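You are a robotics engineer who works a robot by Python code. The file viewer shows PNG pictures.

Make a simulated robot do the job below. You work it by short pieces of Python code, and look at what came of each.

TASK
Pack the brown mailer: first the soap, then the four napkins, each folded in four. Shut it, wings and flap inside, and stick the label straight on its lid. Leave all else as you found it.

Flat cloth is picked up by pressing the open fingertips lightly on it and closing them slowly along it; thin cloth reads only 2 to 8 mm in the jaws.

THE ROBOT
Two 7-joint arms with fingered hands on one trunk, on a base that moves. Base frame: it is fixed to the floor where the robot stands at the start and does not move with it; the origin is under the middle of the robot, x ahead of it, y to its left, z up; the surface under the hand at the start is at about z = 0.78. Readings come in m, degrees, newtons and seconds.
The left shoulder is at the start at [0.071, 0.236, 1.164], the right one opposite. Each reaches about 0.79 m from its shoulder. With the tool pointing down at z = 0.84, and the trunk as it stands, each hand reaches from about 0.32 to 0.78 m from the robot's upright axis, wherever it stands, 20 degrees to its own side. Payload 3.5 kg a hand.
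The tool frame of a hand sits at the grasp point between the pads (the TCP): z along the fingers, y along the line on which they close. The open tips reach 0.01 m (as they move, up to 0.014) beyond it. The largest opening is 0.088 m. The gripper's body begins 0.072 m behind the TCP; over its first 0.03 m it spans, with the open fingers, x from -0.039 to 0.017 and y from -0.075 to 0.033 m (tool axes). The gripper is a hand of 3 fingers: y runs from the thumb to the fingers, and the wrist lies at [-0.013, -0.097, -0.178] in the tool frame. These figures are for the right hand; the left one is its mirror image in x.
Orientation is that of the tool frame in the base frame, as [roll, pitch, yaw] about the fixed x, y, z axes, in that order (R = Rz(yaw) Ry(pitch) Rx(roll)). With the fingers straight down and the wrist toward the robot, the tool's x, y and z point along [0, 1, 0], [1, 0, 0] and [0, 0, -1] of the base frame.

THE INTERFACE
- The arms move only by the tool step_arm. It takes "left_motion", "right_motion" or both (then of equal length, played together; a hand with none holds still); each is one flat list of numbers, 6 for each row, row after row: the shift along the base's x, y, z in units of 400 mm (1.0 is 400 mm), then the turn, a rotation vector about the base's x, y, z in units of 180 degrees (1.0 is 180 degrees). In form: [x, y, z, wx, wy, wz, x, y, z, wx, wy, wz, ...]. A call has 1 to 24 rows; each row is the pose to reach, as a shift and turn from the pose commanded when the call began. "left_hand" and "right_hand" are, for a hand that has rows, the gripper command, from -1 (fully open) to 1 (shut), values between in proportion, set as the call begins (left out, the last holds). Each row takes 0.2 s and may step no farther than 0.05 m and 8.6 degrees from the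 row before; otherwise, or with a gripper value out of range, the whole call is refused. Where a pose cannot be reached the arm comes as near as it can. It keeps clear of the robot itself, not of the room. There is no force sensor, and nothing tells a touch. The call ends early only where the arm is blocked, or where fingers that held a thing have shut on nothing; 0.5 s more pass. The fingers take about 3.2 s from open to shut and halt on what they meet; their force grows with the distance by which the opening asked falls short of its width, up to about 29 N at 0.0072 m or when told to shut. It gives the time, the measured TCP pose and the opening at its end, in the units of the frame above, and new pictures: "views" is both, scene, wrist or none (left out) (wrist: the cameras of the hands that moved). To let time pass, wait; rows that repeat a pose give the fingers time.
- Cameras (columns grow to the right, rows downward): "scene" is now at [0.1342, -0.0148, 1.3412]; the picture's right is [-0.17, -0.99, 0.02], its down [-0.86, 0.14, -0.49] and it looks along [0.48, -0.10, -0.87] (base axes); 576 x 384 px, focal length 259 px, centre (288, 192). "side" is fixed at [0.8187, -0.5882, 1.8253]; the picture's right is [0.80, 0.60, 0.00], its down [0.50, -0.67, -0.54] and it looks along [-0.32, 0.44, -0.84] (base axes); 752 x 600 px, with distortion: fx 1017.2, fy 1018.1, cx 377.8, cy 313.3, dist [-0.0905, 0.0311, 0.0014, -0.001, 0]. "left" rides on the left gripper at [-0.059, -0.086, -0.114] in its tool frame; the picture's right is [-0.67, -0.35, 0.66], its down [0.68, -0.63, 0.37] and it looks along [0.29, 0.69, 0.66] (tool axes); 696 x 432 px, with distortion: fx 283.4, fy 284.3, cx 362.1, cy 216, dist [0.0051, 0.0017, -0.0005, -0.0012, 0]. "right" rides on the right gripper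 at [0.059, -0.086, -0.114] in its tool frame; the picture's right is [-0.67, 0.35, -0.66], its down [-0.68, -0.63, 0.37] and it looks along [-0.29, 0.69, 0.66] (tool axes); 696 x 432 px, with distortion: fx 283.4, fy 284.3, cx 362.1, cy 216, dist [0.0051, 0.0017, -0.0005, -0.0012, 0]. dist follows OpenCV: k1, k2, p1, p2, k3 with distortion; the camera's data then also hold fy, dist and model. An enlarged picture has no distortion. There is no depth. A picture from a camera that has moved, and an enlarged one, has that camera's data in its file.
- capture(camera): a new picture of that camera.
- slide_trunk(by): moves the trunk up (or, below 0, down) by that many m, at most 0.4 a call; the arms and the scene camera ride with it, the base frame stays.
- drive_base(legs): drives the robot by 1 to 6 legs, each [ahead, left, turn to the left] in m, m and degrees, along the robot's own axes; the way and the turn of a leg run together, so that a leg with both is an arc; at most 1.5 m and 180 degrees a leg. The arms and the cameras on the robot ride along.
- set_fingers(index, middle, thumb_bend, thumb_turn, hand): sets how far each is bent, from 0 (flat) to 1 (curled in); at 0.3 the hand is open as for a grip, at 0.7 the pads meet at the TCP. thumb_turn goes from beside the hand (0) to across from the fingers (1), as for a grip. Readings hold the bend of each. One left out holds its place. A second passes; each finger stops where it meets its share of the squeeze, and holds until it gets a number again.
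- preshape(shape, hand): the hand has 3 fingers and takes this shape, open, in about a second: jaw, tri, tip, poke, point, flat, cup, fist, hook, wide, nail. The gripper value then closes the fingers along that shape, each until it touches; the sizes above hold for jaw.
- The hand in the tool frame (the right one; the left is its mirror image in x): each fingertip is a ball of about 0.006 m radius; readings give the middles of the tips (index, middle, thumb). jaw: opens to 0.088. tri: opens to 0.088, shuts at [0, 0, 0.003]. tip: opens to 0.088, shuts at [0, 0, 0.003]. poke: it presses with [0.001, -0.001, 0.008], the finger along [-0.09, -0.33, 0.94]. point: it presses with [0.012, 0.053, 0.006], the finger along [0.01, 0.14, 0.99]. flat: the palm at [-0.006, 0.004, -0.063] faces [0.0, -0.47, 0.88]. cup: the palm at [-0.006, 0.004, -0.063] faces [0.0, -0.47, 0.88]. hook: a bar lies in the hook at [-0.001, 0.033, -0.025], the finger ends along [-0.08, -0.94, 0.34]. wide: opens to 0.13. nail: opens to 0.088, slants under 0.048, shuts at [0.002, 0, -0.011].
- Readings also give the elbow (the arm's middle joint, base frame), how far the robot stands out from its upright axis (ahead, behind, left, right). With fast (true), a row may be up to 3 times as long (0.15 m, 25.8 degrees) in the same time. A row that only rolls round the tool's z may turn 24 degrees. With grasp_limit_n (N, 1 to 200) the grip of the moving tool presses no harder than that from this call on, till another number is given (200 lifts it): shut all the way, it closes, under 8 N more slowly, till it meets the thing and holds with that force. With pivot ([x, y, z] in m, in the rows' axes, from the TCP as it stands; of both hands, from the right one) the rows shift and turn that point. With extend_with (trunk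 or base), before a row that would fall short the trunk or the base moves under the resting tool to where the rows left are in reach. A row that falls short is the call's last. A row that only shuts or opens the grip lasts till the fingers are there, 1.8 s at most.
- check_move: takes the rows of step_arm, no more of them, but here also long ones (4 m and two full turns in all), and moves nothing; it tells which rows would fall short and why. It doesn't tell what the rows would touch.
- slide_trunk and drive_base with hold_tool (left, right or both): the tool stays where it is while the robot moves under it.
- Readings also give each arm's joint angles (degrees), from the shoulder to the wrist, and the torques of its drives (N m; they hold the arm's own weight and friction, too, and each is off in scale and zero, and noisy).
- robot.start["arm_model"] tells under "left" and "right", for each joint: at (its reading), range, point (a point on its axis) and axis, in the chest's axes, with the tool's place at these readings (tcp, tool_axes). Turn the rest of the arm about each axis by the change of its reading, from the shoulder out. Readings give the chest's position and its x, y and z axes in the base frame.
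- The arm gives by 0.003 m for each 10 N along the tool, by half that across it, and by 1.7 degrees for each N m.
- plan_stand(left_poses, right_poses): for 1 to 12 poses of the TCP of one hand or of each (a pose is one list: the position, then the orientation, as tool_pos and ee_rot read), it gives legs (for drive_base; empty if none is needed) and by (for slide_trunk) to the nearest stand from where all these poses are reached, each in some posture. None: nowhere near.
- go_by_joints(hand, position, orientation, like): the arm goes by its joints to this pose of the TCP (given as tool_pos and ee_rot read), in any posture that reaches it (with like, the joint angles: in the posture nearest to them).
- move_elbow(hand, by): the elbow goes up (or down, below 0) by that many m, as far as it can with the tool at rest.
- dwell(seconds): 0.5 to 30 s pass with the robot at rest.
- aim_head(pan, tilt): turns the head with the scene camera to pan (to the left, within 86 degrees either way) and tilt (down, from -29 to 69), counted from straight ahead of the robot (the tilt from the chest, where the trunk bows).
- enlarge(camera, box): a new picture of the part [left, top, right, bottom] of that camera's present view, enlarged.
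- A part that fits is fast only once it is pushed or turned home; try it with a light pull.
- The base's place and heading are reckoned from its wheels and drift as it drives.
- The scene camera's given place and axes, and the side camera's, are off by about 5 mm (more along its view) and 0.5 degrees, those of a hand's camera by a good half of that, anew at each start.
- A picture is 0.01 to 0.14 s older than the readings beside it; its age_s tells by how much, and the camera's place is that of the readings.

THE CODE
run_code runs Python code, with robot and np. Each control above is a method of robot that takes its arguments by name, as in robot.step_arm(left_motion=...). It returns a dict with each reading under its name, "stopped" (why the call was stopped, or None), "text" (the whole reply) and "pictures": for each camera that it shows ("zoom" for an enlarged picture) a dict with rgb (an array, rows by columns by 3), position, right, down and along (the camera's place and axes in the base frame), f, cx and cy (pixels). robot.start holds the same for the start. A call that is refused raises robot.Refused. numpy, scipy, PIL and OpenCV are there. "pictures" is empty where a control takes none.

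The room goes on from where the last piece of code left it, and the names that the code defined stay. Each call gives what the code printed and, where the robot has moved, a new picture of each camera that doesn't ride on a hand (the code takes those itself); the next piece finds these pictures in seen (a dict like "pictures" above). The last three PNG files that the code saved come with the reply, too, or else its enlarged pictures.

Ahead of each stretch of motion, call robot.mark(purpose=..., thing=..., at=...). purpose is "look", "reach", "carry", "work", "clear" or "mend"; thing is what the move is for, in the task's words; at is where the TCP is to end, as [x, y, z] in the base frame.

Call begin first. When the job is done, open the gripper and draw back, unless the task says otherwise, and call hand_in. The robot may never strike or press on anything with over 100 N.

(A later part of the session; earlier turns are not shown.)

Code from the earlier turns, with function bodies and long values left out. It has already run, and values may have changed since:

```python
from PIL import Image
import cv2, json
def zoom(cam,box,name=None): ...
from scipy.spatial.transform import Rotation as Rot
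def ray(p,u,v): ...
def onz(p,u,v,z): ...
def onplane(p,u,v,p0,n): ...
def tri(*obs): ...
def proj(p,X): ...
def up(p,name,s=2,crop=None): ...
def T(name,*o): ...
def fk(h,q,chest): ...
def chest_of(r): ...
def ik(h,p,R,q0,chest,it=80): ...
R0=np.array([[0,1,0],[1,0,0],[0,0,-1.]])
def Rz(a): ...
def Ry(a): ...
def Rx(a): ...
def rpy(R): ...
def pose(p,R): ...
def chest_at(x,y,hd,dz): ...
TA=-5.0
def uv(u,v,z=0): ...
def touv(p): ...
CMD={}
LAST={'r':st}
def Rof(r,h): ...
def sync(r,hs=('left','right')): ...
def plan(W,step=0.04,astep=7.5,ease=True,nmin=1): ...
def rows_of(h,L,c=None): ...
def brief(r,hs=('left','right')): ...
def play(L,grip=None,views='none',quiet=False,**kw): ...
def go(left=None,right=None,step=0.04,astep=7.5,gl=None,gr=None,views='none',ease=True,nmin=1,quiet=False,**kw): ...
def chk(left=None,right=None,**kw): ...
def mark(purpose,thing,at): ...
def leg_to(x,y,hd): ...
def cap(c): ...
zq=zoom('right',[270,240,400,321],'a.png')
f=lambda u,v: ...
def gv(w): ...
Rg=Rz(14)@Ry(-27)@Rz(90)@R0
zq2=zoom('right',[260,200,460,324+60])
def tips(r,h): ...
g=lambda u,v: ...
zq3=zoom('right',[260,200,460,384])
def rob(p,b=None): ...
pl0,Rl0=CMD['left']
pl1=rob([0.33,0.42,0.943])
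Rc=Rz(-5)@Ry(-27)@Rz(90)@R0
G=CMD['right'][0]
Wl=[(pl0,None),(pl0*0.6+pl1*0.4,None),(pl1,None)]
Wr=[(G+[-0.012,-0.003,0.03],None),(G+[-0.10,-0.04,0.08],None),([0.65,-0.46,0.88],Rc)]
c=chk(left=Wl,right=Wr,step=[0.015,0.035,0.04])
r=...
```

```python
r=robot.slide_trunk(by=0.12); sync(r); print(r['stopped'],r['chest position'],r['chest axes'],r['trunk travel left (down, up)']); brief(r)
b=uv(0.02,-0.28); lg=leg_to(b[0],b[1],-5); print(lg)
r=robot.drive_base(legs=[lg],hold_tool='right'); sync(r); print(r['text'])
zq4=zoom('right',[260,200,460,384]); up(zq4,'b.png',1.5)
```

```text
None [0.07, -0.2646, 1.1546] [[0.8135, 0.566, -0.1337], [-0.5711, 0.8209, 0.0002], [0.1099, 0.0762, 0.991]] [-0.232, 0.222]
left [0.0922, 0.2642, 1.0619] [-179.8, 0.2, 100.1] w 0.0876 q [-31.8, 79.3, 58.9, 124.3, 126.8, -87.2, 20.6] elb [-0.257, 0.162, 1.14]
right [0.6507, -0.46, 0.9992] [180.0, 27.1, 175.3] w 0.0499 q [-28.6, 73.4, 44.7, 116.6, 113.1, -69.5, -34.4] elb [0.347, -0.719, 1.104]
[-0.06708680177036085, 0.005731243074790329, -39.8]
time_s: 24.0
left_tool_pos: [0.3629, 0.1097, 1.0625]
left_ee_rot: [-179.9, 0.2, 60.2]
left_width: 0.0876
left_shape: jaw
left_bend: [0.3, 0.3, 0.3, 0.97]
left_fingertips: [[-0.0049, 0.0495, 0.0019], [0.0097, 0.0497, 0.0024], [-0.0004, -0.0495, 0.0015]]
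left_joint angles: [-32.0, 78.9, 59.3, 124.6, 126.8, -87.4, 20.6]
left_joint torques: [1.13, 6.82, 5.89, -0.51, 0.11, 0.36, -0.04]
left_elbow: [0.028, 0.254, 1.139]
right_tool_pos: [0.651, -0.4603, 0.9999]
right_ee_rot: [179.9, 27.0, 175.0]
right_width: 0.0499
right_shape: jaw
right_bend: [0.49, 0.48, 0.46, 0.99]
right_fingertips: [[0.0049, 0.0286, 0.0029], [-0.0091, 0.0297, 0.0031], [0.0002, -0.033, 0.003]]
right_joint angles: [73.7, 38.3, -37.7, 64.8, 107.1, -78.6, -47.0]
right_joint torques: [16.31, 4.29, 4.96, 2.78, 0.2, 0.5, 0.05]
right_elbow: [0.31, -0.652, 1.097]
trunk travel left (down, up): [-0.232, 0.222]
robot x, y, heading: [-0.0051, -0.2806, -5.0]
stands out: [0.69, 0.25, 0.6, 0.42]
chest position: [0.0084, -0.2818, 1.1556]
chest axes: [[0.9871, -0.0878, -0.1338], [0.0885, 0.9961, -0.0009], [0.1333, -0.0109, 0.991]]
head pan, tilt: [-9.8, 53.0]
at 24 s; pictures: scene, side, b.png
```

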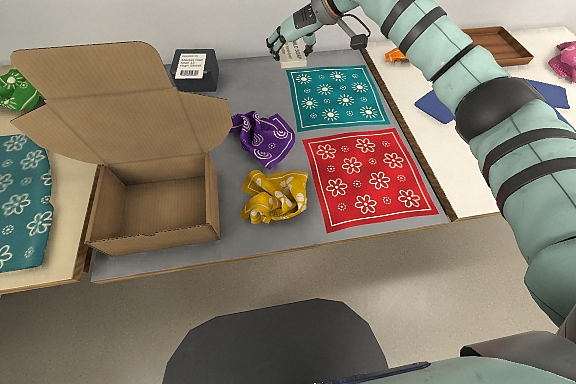

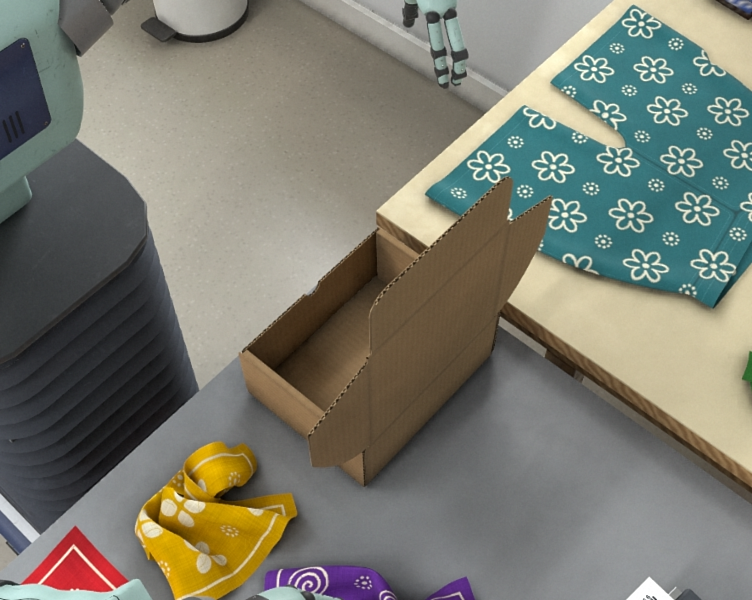

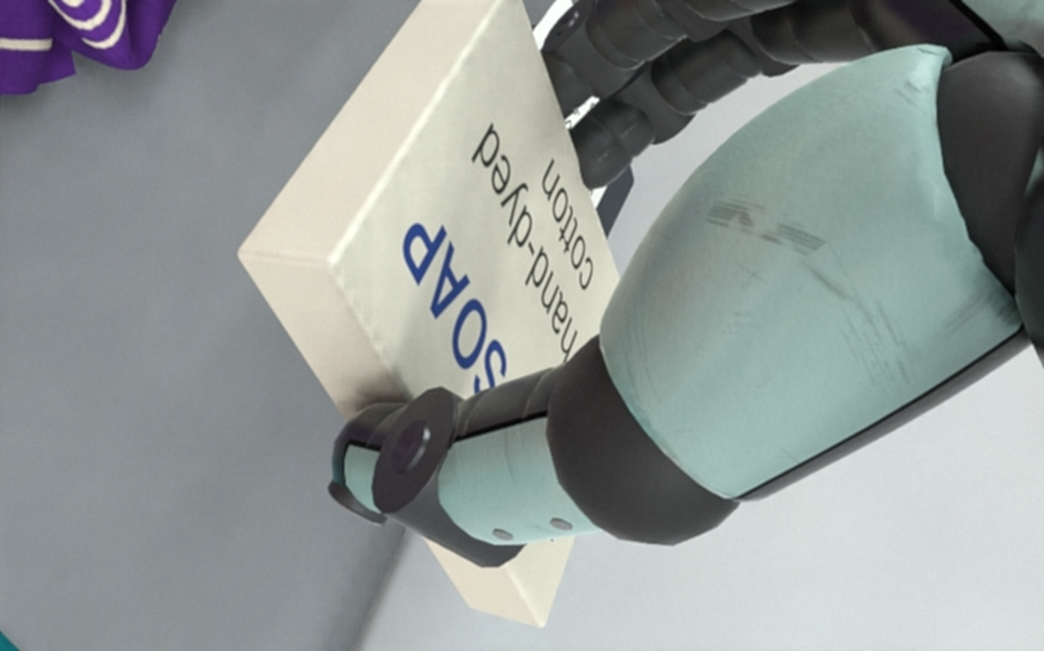

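```python
sc3=seen['scene']
z5=zoom('scene',[60,140,240,260]); up(z5,'a.png',2)
z6=zoom('scene',[250,0,370,80]); up(z6,'b.png',2)
print(proj(z6,tips(LAST['r'],'right'))*2)
lc2=cap('left'); up(lc2,'c.png',1.5)
```

```text
[[277.5053 530.729 ]
 [264.0536 471.7969]
 [539.3562 489.3713]]
at 24 s; pictures: a.png, b.png, c.png
```

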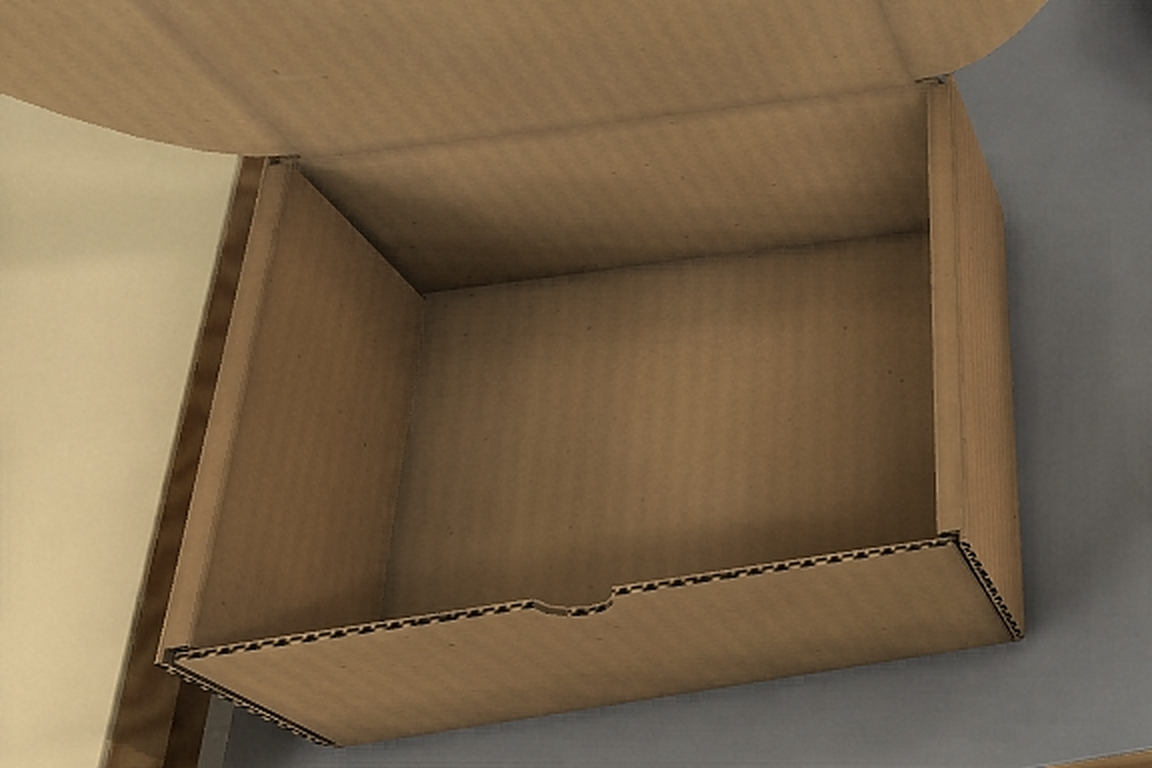

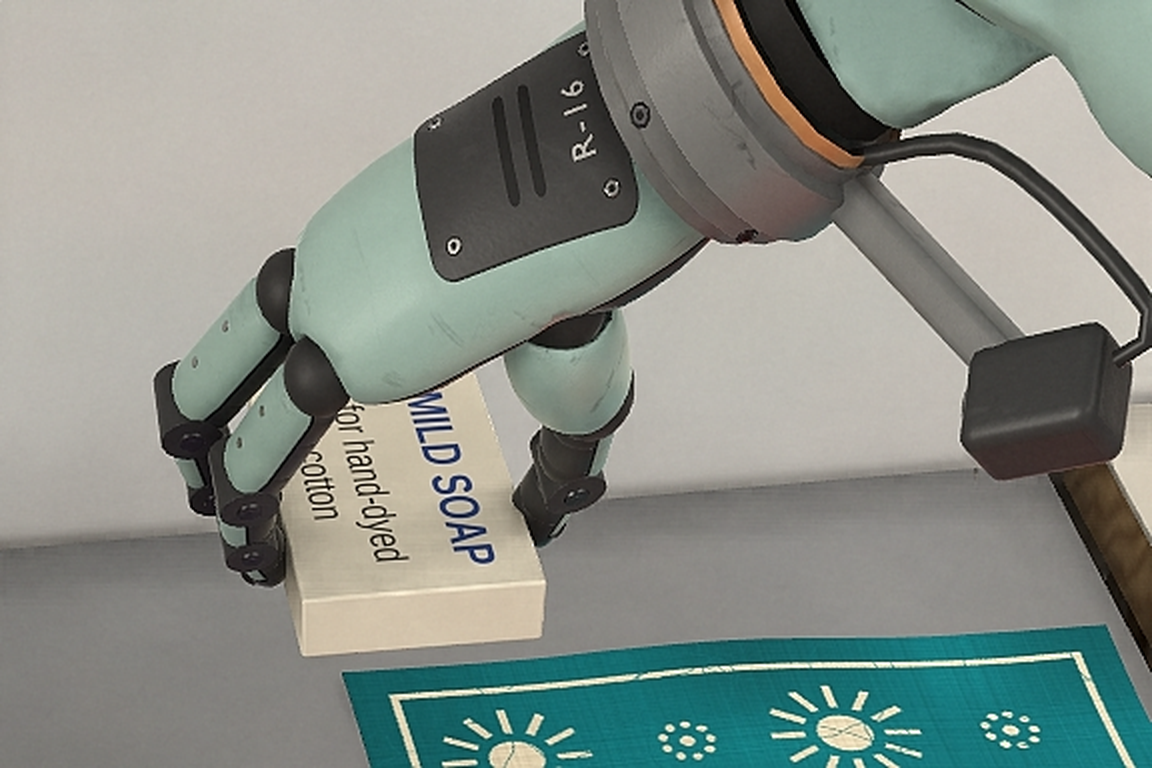

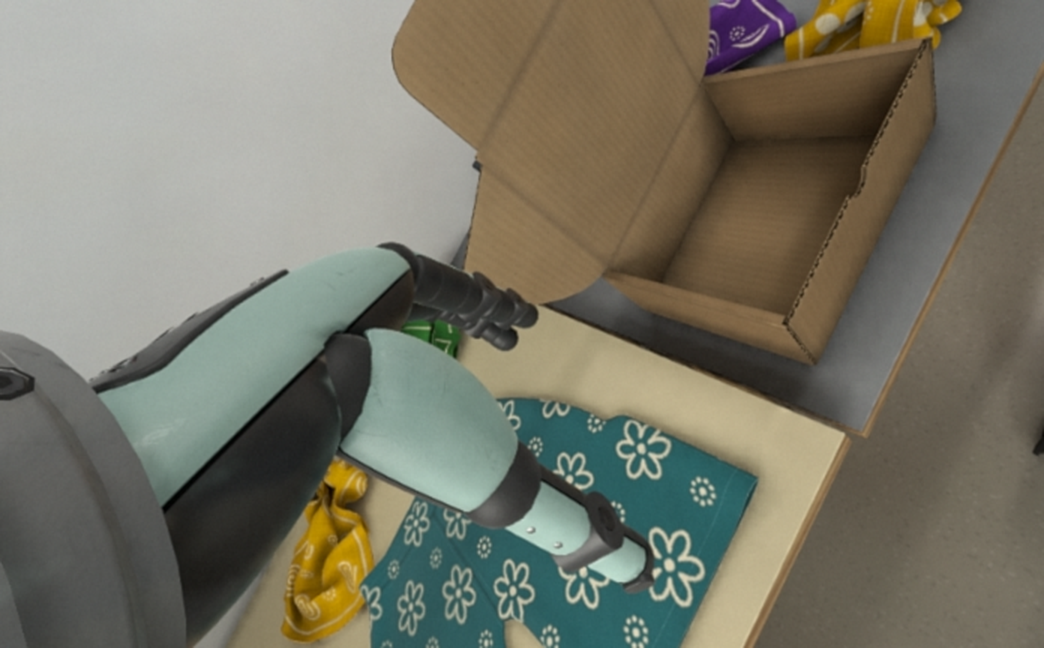

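```python
a=lambda u,v:(z5,u/2,v/2); l=lambda u,v:(lc2,u/1.5,v/1.5)
FRt=T('FR top',a(960,540),l(930,40)); FLt=T('FL top',a(157,663),l(785,325)); BLt=T('BL top',a(266,156),l(605,276))
T('FR bot',a(1022,638),l(936,120)); T('FL bot',a(335,745),l(814,363)); T('in BL floor',a(425,294),l(664,283))
print([onz(*a(u,v),0.868) for u,v in [(960,540),(157,663),(266,156),(950,78)]])
print([onz(*l(u,v),0.868) for u,v in [(930,40),(785,325),(605,276),(704,76)]])
Rp=Rz(-5)@Ry(-12)@Rz(90)@R0
Pb=np.array([0.445,-0.113,0.805])
Wr=[([0.53,-0.43,0.97],Rz(-5)@Ry(-22)@Rz(90)@R0),([0.445,-0.33,0.945],Rz(-5)@Ry(-17)@Rz(90)@R0),([0.44,-0.135,0.92],Rp),([0.445,-0.113,0.86],Rp),(Pb,Rp)]
c=chk(right=Wr,step=[0.04,0.04,0.04,0.03,0.02])
q=LAST['r']['right_joint angles']
for p,R in Wr:
    q,e=ik('right',np.array(p),R,q,chest_of(LAST['r'])); print(q.round(0),round(e,4),fk('right',q,chest_of(LAST['r']))[2][3:].round(3).tolist(), np.array(p)+R@[0.059,-0.086,-0.114])
```

```text
FR top [ 0.3491 -0.2197  0.8731] [0.0013, 0.0013]
FL top [0.3681 0.0052 0.8744] [0.0025, 0.0025]
BL top [ 0.5449 -0.0096  0.8733] [0.0003, 0.0003]
FR bot [ 0.3477 -0.2209  0.7893] [0.0022, 0.0022]
FL bot [0.3687 0.0043 0.786 ] [0.0025, 0.0025]
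in BL floor [ 0.5177 -0.0334  0.8161] [0.0, 0.0]
[array([ 0.35  , -0.2187,  0.868 ]), array([0.3686, 0.0092, 0.868 ]), array([ 0.5492, -0.0064,  0.868 ]), array([ 0.5277, -0.2353,  0.868 ])]
[array([ 0.352 , -0.2258,  0.868 ]), array([0.3731, 0.0025, 0.868 ]), array([ 0.5502, -0.0116,  0.868 ]), array([ 0.5352, -0.2451,  0.868 ])]
18 rows; every row is in reach
[ 62.  49. -41.  99. 102. -76. -24.] 0.0 [[0.261, -0.71, 1.07], [0.342, -0.661, 1.087], [0.467, -0.522, 1.14], [0.486, -0.49, 1.099]] [ 0.4255 -0.5072  1.0536]
[ 64.  42. -51. 114.  89. -77.   2.] 0.0 [[0.279, -0.677, 1.054], [0.335, -0.6, 1.069], [0.397, -0.423, 1.119], [0.413, -0.391, 1.077]] [ 0.3481 -0.4079  1.0368]
[ 75.   9. -60.  86.  80. -75.  11.] 0.0 [[0.324, -0.5, 1.049], [0.368, -0.415, 1.056], [0.407, -0.229, 1.097], [0.419, -0.197, 1.054]] [ 0.3514 -0.2136  1.0192]
[ 71.   3. -62.  76.  73. -68.   4.] 0.0001 [[0.308, -0.475, 1.022], [0.357, -0.393, 1.016], [0.412, -0.207, 1.037], [0.424, -0.175, 0.994]] [ 0.3564 -0.1916  0.9592]
[ 66.   1. -65.  69.  69. -60.  -3.] 0.0001 [[0.293, -0.468, 0.998], [0.346, -0.39, 0.981], [0.412, -0.207, 0.982], [0.424, -0.175, 0.939]] [ 0.3564 -0.1916  0.9042]
at 24 s; pictures: scene, side
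```

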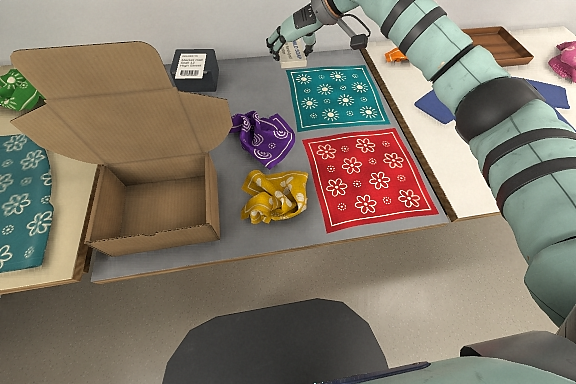

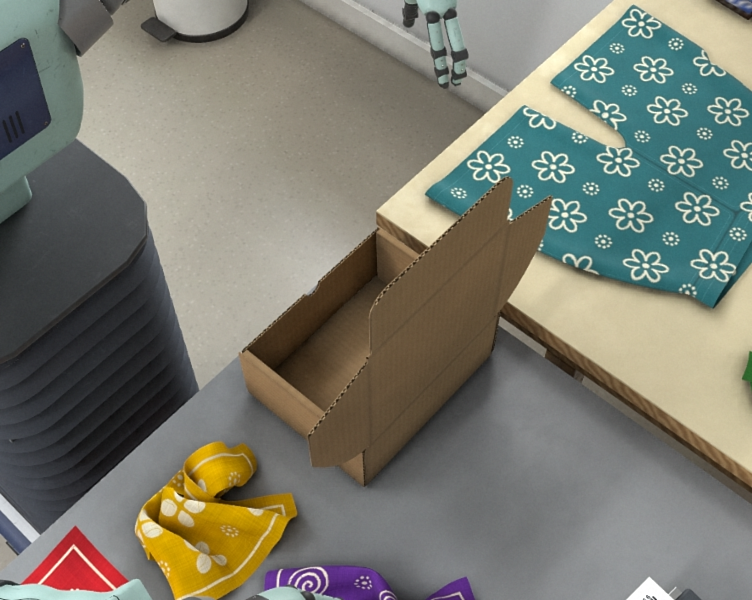

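```python
Pb=np.array([0.440,-0.112,0.800])
Wr=[([0.52,-0.445,0.97],Rz(-5)@Ry(-22)@Rz(90)@R0),([0.435,-0.33,0.945],Rz(-5)@Ry(-17)@Rz(90)@R0),([0.435,-0.135,0.92],Rp),([0.440,-0.112,0.85],Rp),(Pb,Rp)]
mark('carry','soap',Pb)
r=go(right=Wr,step=[0.04,0.04,0.04,0.03,0.014])
print(r['right_joint torques'])
up(cap('right'),'a.png',1.5); up(cap('left'),'b.png',1.5)
```

```text
right [0.4397, -0.1128, 0.8003] [-179.8, 12.2, 174.8] w 0.0502 q [65.8, 1.1, -65.8, 70.7, 67.1, -60.3, -0.6] elb [0.291, -0.472, 0.996]
[11.97, -0.77, 4.65, 3.45, 0.12, 0.33, 0.02]
at 29 s; pictures: scene, side, a.png, b.png
```

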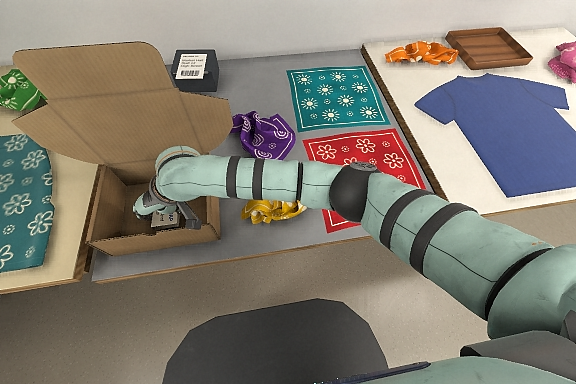

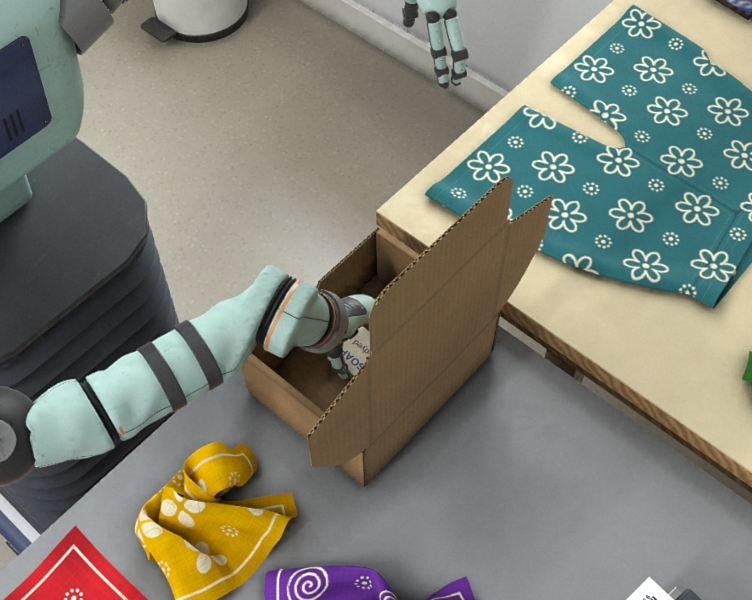

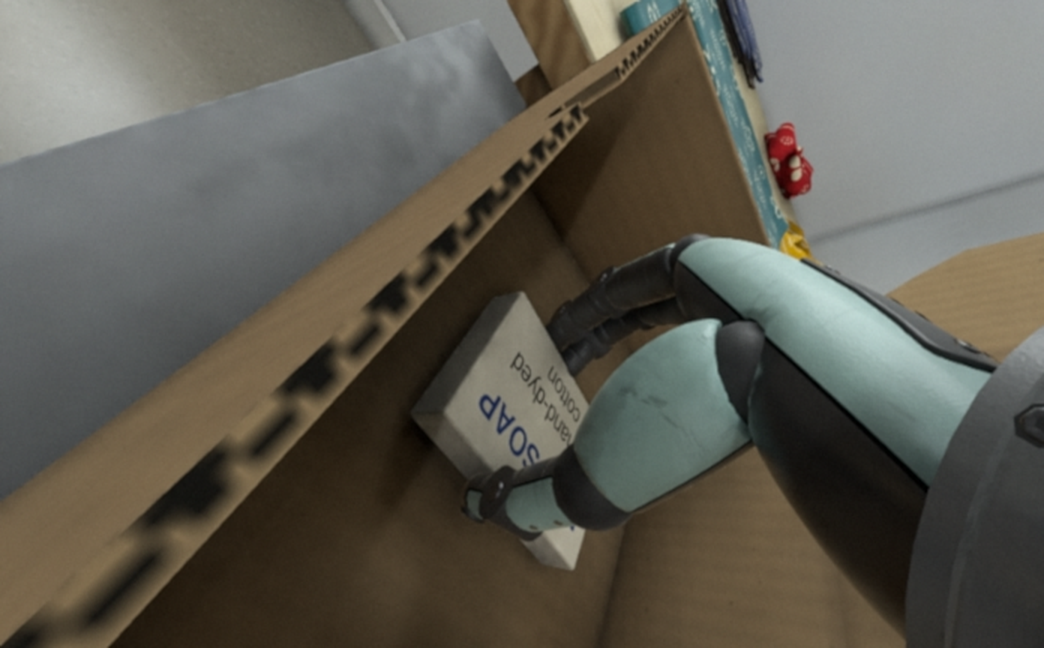

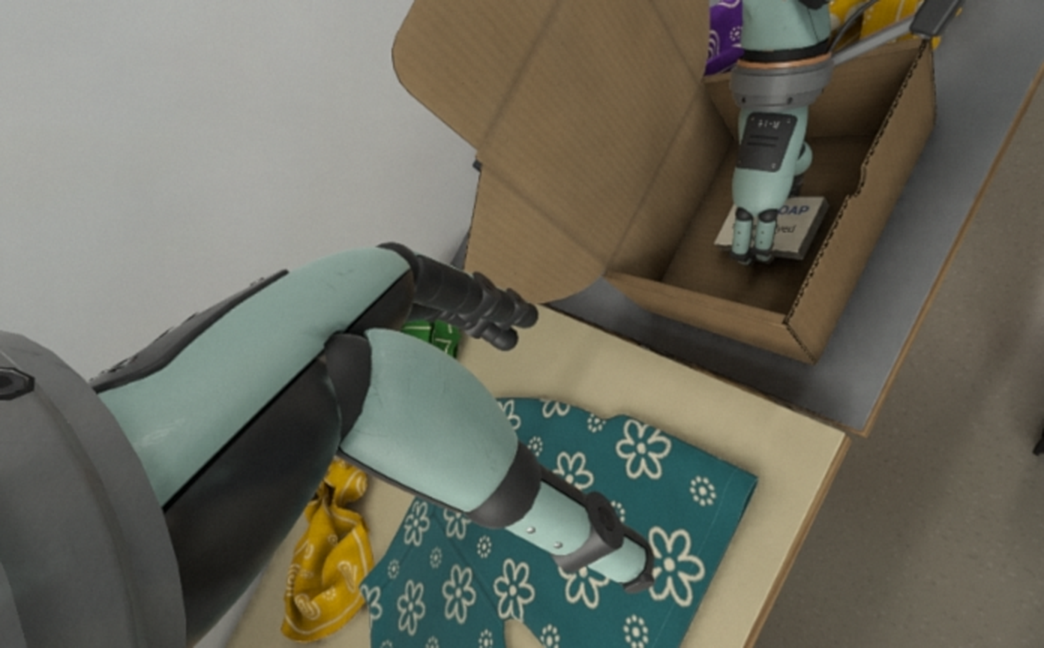

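```python
RT=Rz(TA)@R0
def Ryaw(a): return Rz(TA+a)@R0
mark('clear','soap',uv(0.42,-0.52,0.93))
r=go(right=[(Pb,Rp)],gr=gv(0.07),nmin=1,quiet=True); print(r['right_width'],r['time_s'])
Wr=[([0.440,-0.115,0.87],Rp),([0.43,-0.17,0.93],Rz(-15)@Ry(-8)@Rz(90)@R0),(uv(0.42,-0.52,0.93),Ryaw(20))]
c=chk(right=Wr,step=[0.03,0.04,0.045])
if 'fall short' not in c['text'] and r['right_width']>0.06:
    r=go(right=Wr,step=[0.03,0.04,0.045])
    mark('reach','red napkin',uv(0.37,-0.68,0.79))
    b=uv(0.01,-0.55); lg=leg_to(b[0],b[1],-5); print(lg)
    r=robot.drive_base(legs=[lg]); sync(r); print(r['stopped'],r['robot x, y, heading']); brief(r)
    sc4=cap('scene'); up(sc4,'a.png',2)
    rc4=cap('right'); up(rc4,'b.png',1.5); lc4=cap('left'); up(lc4,'c.png',1.5)
```

```text
0.0699 30.2
17 rows; every row is in reach
right [0.3723, -0.5559, 0.9305] [179.8, 0.3, 105.3] w 0.0699 q [32.1, 81.9, -31.5, 139.3, 73.2, -74.0, 69.4] elb [0.101, -0.818, 1.117]
[-0.009375308454724979, -0.2700232734274433, 0.0]
None [-0.0407, -0.5506, -5.0]
left [0.3288, -0.1545, 1.0615] [180.0, 0.3, 60.4] w 0.0876 q [-31.8, 79.2, 58.7, 124.4, 126.5, -87.0, 20.5] elb [-0.006, -0.014, 1.141]
right [0.3408, -0.8194, 0.9307] [179.8, 0.4, 105.5] w 0.0699 q [32.2, 81.7, -31.6, 139.3, 73.1, -74.2, 69.5] elb [0.071, -1.086, 1.117]
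at 37 s; pictures: scene, side, a.png, b.png, c.png
```

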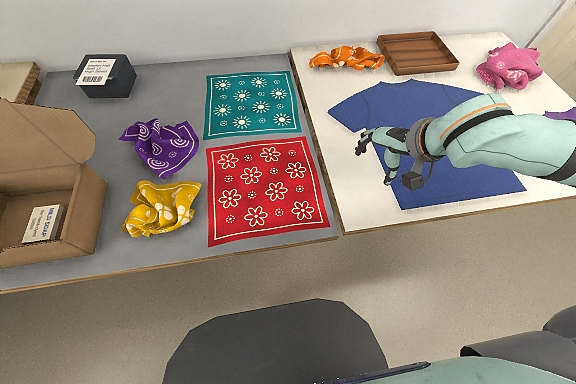

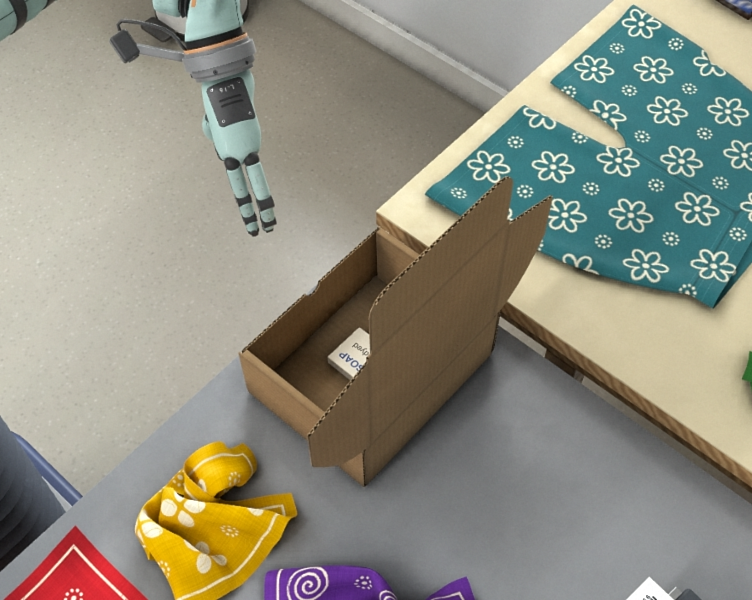

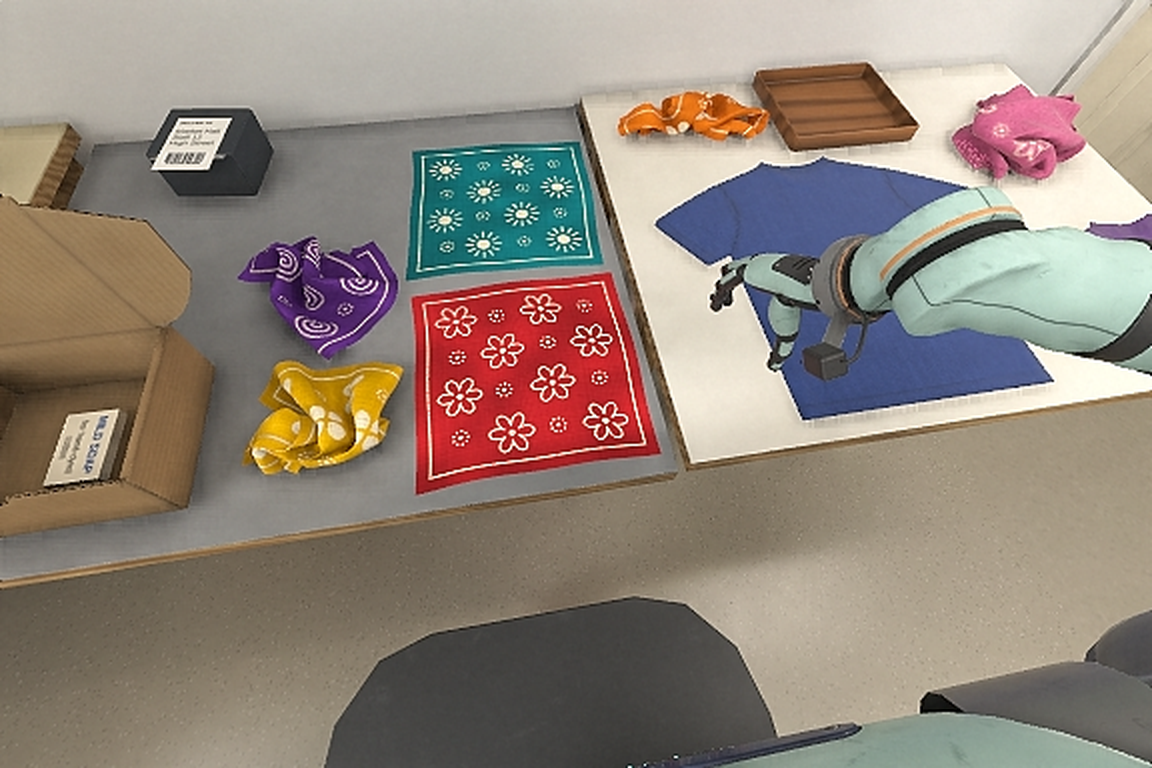

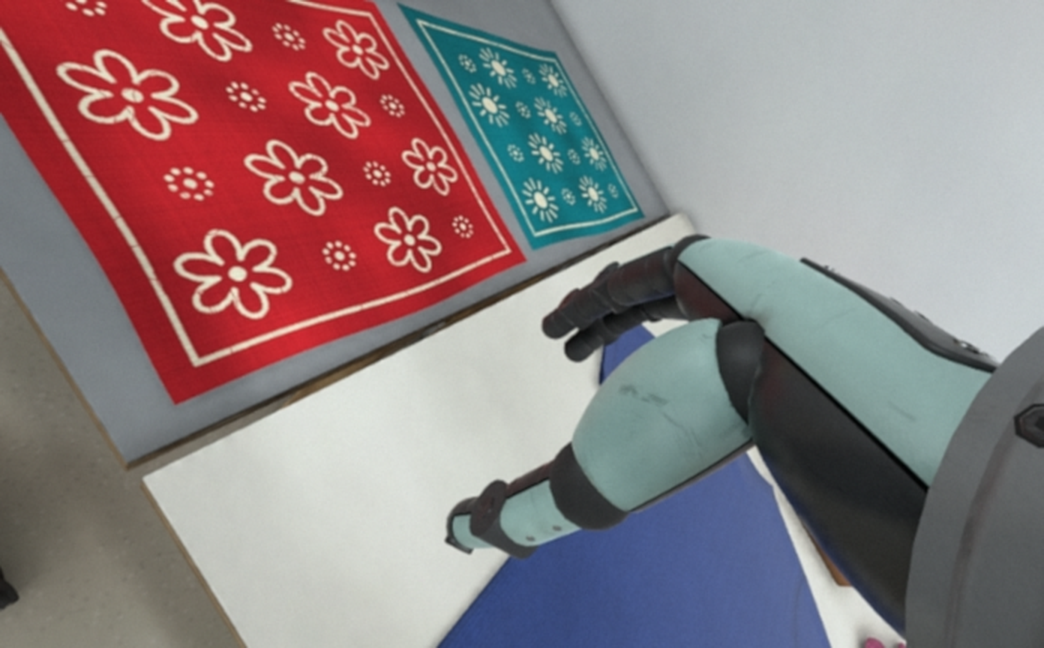

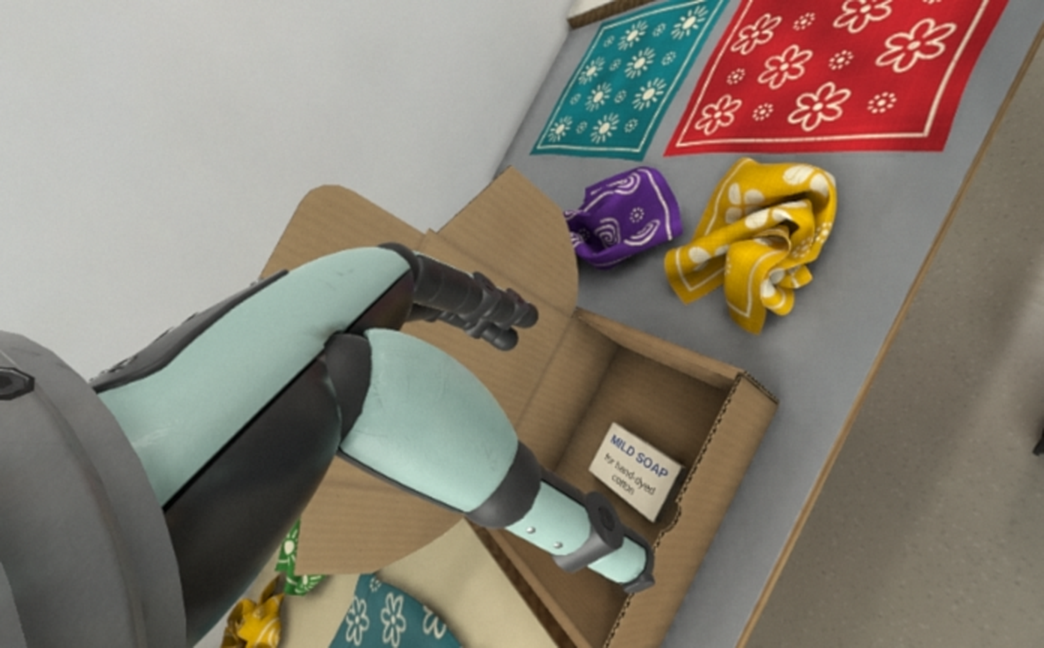

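```python
ZT=0.781
def ortho(p,u0,u1,v0,v1,z=0.783,res=0.0005):
    us=np.arange(u1,u0,-res); vs=np.arange(v1,v0,-res)
    V,U=np.meshgrid(vs,us); P=np.stack([U,V,np.full_like(U,z)],-1).reshape(-1,3)@Rz(TA).T
    px=proj(p,P).astype(np.float32); dep=(P-p['position'])@p['along']; px[dep<0.02]=-100
    return cv2.remap(np.ascontiguousarray(p['rgb']),px[:,0].reshape(U.shape),px[:,1].reshape(U.shape),cv2.INTER_CUBIC)
def grid(im,u0,u1,v0,v1,res=0.0005,d=0.05,pts=None):
    im=im.copy()
    for u in np.arange(np.ceil(u0/d-1e-6)*d,u1,d):
        y=int(round((u1-u)/res)); cv2.line(im,(0,y),(14,y),(0,0,0),1); cv2.putText(im,'%.2f'%u,(15,y+4),0,0.4,(0,0,0),1)
        for v in np.arange(np.ceil(v0/d-1e-6)*d,v1,d):
            x=int(round((v1-v)/res)); cv2.drawMarker(im,(x,y),(0,255,255),cv2.MARKER_CROSS,7,1)
    for v in np.arange(np.ceil(v0/d-1e-6)*d,v1,d):
        x=int(round((v1-v)/res)); cv2.putText(im,'%.2f'%v,(x-20,12),0,0.4,(0,0,0),1)
    for q in (pts if pts is not None else []): cv2.circle(im,(int(round((v1-q[1])/res)),int(round((u1-q[0])/res))),5,(0,255,0),1)
    return im
def top(ps,name,box=(0.30,0.70,-0.76,-0.36),z=0.783,res=0.0005,pts=None):
    ims=[grid(ortho(p,*box,z=z,res=res),*box,res=res,pts=pts) for p in (ps if isinstance(ps,list) else [ps])]
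    Image.fromarray(np.hstack(ims)).save(name)
z7=zoom('scene',[150,60,440,255])
top([z7,rc4,lc4],'a.png',box=(0.30,0.96,-0.76,-0.38),res=0.0008)
z8=zoom('scene',[330,110,450,190]); up(z8,'b.png',2); r4=LAST['r']
print(proj(z8,tips(r4,'right'))*2)
z9=zoom('side',[200,170,300,250],'c.png'); print(proj(z9,tips(r4,'left')))
```

```text
[[271.9749 385.3679]
 [325.6912 363.3952]
 [546.6507 665.8966]]
[[ 389.4205  435.2576]
 [ 497.7705  402.5671]
 [ 167.8562 -112.5168]]
at 37 s; pictures: a.png, b.png, c.png
```

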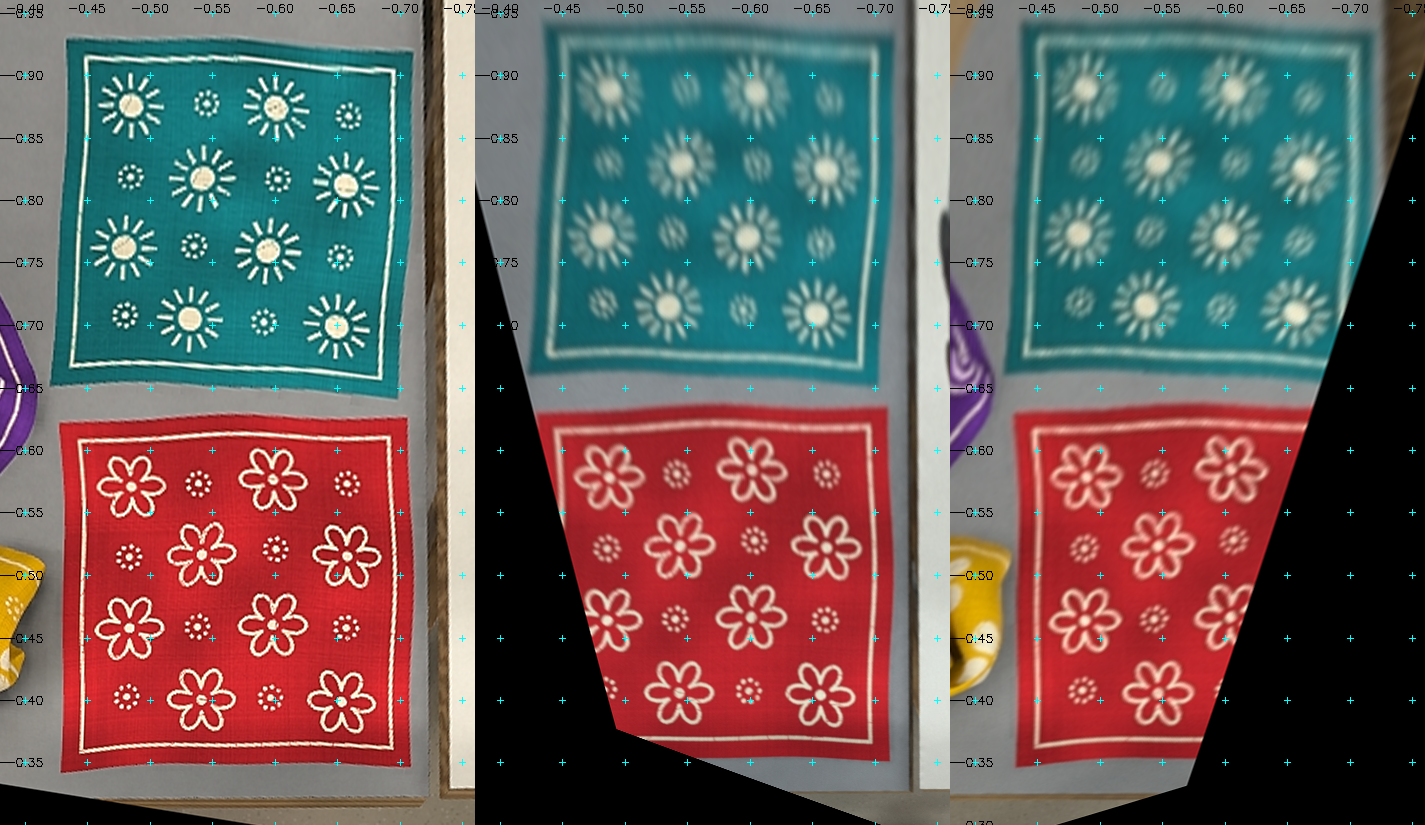

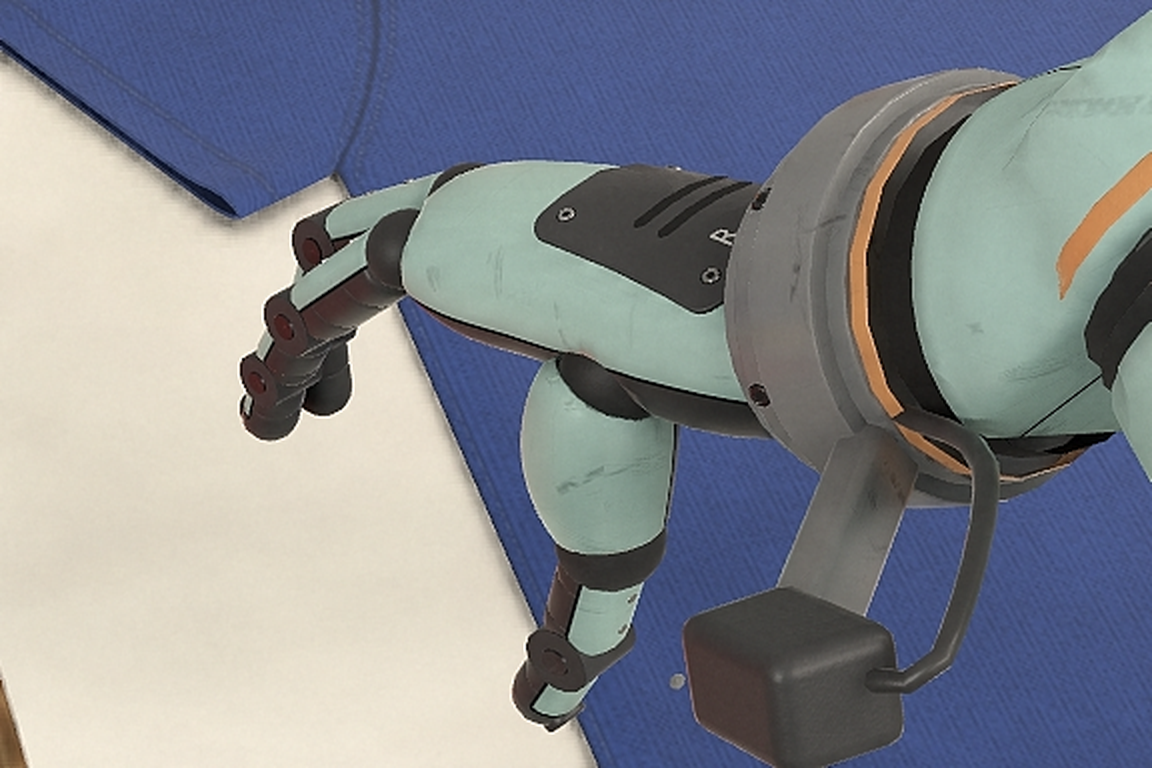

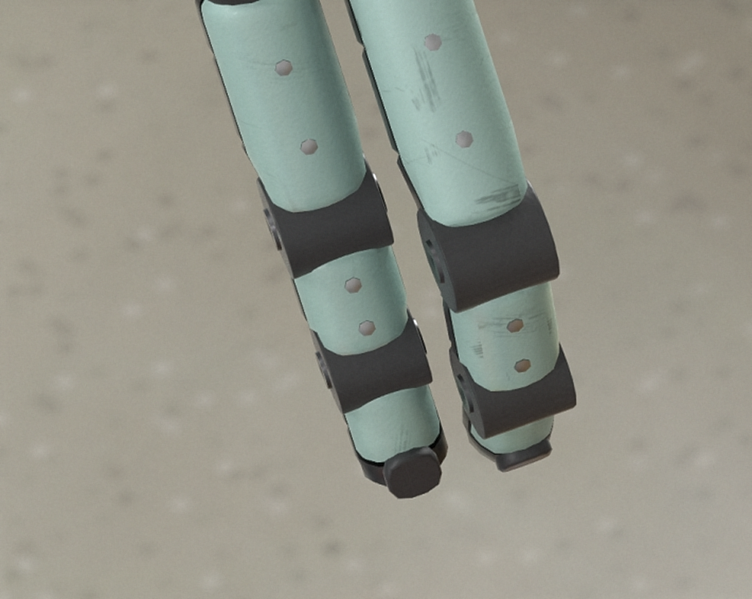

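```python
from scipy.optimize import least_squares
box=(0.30,0.96,-0.76,-0.38); res=0.0005
def gray(p): 
    im=ortho(p,*box,res=res).astype(np.float32); return cv2.GaussianBlur(im.min(2),(0,0),2.0)
gs,gr_,gl_=gray(z7),gray(rc4),gray(lc4)
cs=[(0.877,-0.485),(0.875,-0.60),(0.818,-0.542),(0.812,-0.657),(0.762,-0.48),(0.76,-0.595),(0.706,-0.532),(0.70,-0.65),(0.572,-0.485),(0.577,-0.598),(0.517,-0.541),(0.515,-0.657),(0.458,-0.484),(0.46,-0.598),(0.40,-0.541),(0.40,-0.653)]
obs=[]
for u,v in cs:
    y=int((box[1]-u)/res);x=int((box[3]-v)/res); t=gs[y-50:y+50,x-50:x+50]; o=[]
    for g_ in (gr_,gl_):
        w=g_[y-90:y+90,x-90:x+90]; m=cv2.matchTemplate(w,t,cv2.TM_CCOEFF_NORMED); _,s,_,(mx,my)=cv2.minMaxLoc(m)
        o.append((round(s,2),-(my-40)*res,-(mx-40)*res))
    print(u,v,o)
    good=[k for k in o if k[0]>0.85]
    if good:
        d=np.mean([k[1:] for k in good],0); obs.append((z7,proj(z7,uv(u,v,0.783))[0],uv(u+d[0],v+d[1],0.783)))
tp=tips(r4,'right'); obs+=[(z8,np.array([268,413])/2,tp[0]),(z8,np.array([326,390])/2,tp[1]),(z8,np.array([541,692])/2,tp[2])]
def corr(p,x):
    A=np.array([p['right'],p['down'],p['along']]).T; q=dict(p); B=A@Rot.from_rotvec(x[:3]).as_matrix()
    q['right'],q['down'],q['along']=B.T; q['position']=np.array(p['position'])+A@x[3:]; return q
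def resid(x): return np.r_[np.concatenate([(proj(corr(p,x),X)[0]-px)/p['f']/0.002 for p,px,X in obs]),x[:3]/0.009,x[3:]/0.006]
s=least_squares(resid,np.zeros(6)); XS=s.x; print(np.degrees(XS[:3]),XS[3:],np.abs(s.fun).max())
def SC(p): return corr(p,XS)
def szoom(box,name=None,s=2):
    p=SC(zoom('scene',box))
    if name: up(p,name,s)
    return p
z7c=SC(z7); top([z7c,rc4],'a.png')
```

```text
0.877 -0.485 [(0.74, 0.012, -0.003), (0.74, 0.0135, -0.004)]
0.875 -0.6 [(0.74, 0.013000000000000001, -0.004), (0.74, 0.0145, -0.006)]
0.818 -0.542 [(0.77, 0.0115, -0.0035), (0.76, 0.0125, -0.005)]
0.812 -0.657 [(0.78, 0.012, -0.0045000000000000005), (0.76, 0.0135, -0.0075)]
0.762 -0.48 [(0.8, 0.01, -0.0025), (0.79, 0.0115, -0.004)]
0.76 -0.595 [(0.82, 0.0105, -0.0035), (0.79, 0.012, -0.006)]
0.706 -0.532 [(0.86, 0.0095, -0.003), (0.83, 0.0105, -0.005)]
0.7 -0.65 [(0.87, 0.01, -0.004), (0.81, 0.011, -0.0075)]
0.572 -0.485 [(0.92, 0.0075, -0.0025), (0.89, 0.008, -0.004)]
0.577 -0.598 [(0.92, 0.0075, -0.003), (0.87, 0.0085, -0.006500000000000001)]
0.517 -0.541 [(0.94, 0.007, -0.0025), (0.91, 0.007, -0.005)]
0.515 -0.657 [(0.95, 0.007, -0.0035), (0.01, 0.013000000000000001, 0.02)]
0.458 -0.484 [(0.74, 0.006, -0.0025), (0.93, 0.006, -0.0045000000000000005)]
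0.46 -0.598 [(0.96, 0.006, -0.0025), (0.57, 0.006, -0.006)]
0.4 -0.541 [(0.97, 0.0055, -0.0025), (0.94, 0.005, -0.0055)]
0.4 -0.653 [(0.98, 0.0055, -0.003), (0.0, 0.02, 0.014)]
[ 0.5253  0.2932 -0.1678] [-0.001  -0.0004  0.0028] 1.122981449781078
at 37 s; pictures: a.png
```

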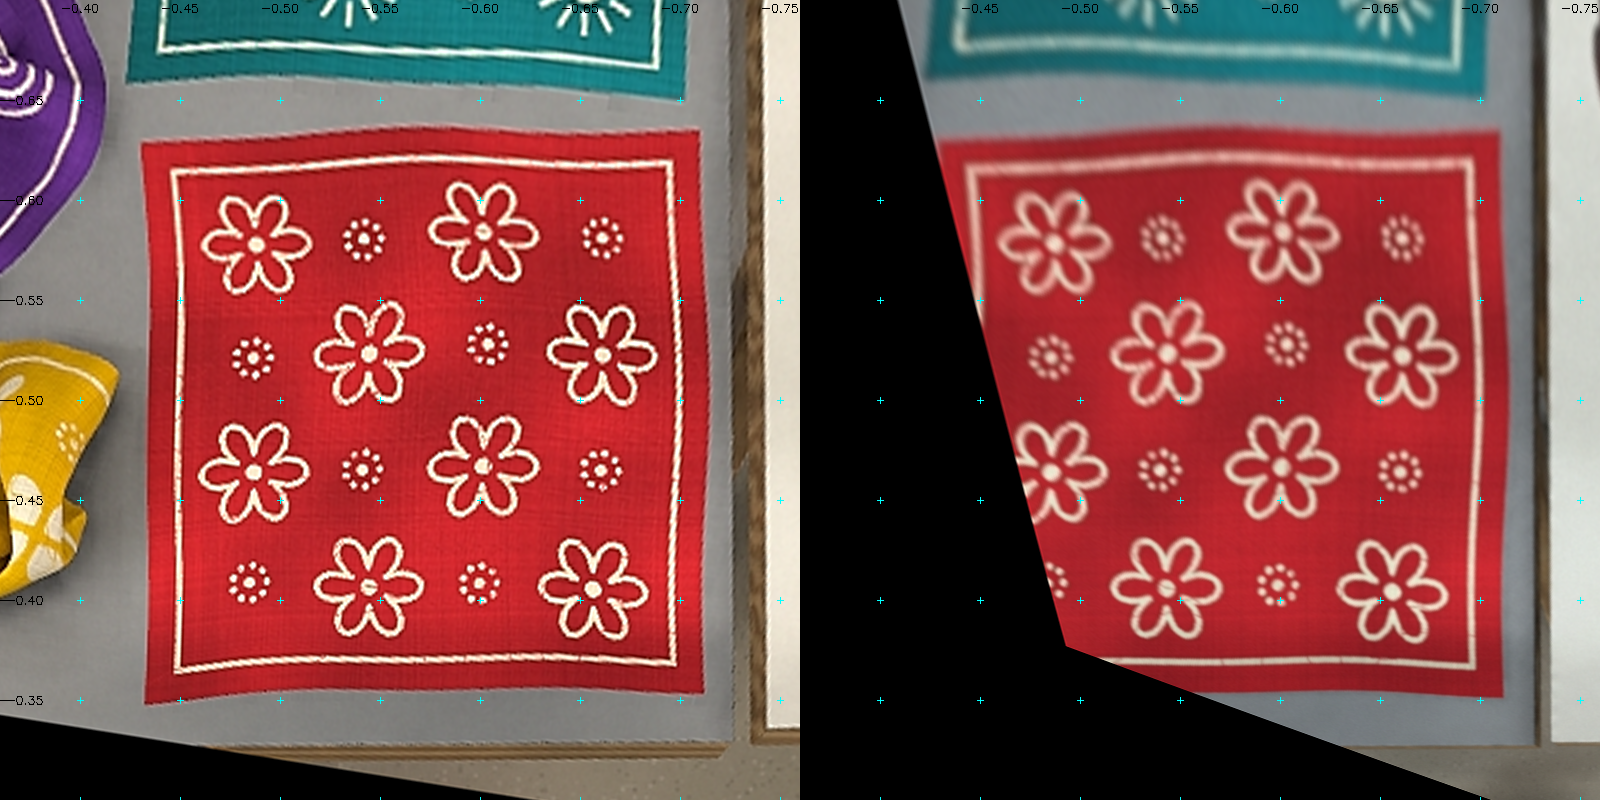

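```python
W0=0.032
# TCP so that the thumb stands 7 mm inside the near edge
gL=uv(0.350+0.007+0.023,-0.432-0.016,0.790); gR=uv(0.354+0.007+0.023,-0.711+0.019,0.790)
up_=lambda d:np.array([0,0,d])
Wl=[(uv(0.37,-0.33,0.95),Ryaw(-12)),(gL+up_(0.06),RT),(gL+up_(0.008),RT)]
Wr=[(uv(0.40,-0.73,0.89),Ryaw(10)),(gR+up_(0.06),RT),(gR+up_(0.008),RT)]
c=chk(left=Wl,right=Wr,step=[0.045,0.04,0.022])
if 'fall short' not in c['text']:
    mark('reach','red napkin',gR)
    r=go(left=Wl,right=Wr,step=[0.045,0.04,0.022],gl=gv(W0),gr=gv(W0))
    for h in ('left','right'): print(h,touv(r[h+'_tool_pos']),[touv(t) for t in tips(r,h)],r[h+'_joint torques'])
    def hz(h,name=None,box=None):
        box=box or ([220,170,460,400] if h=='right' else [264,170,504,400])
        p=zoom(h,box)
        if name: up(p,name,1.3)
        return p
    def both(name):
        a,b=hz('left'),hz('right'); Image.fromarray(np.hstack([a['rgb'],b['rgb']])).save(name); return a,b
    ha,hb=both('a.png')
```

```text
13 rows; ['left hand would fall short: row 8, 9, 10, 11, 12, 13 (row 8: joint 1, 2 at its end (1 is at the shoulder); short by 0.035 m and 2.0 degrees; another posture of the arm reaches the last pose; with extend_with the robot looks for a place from which the rows are in reach)']
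at 37 s; pictures: scene, side
```

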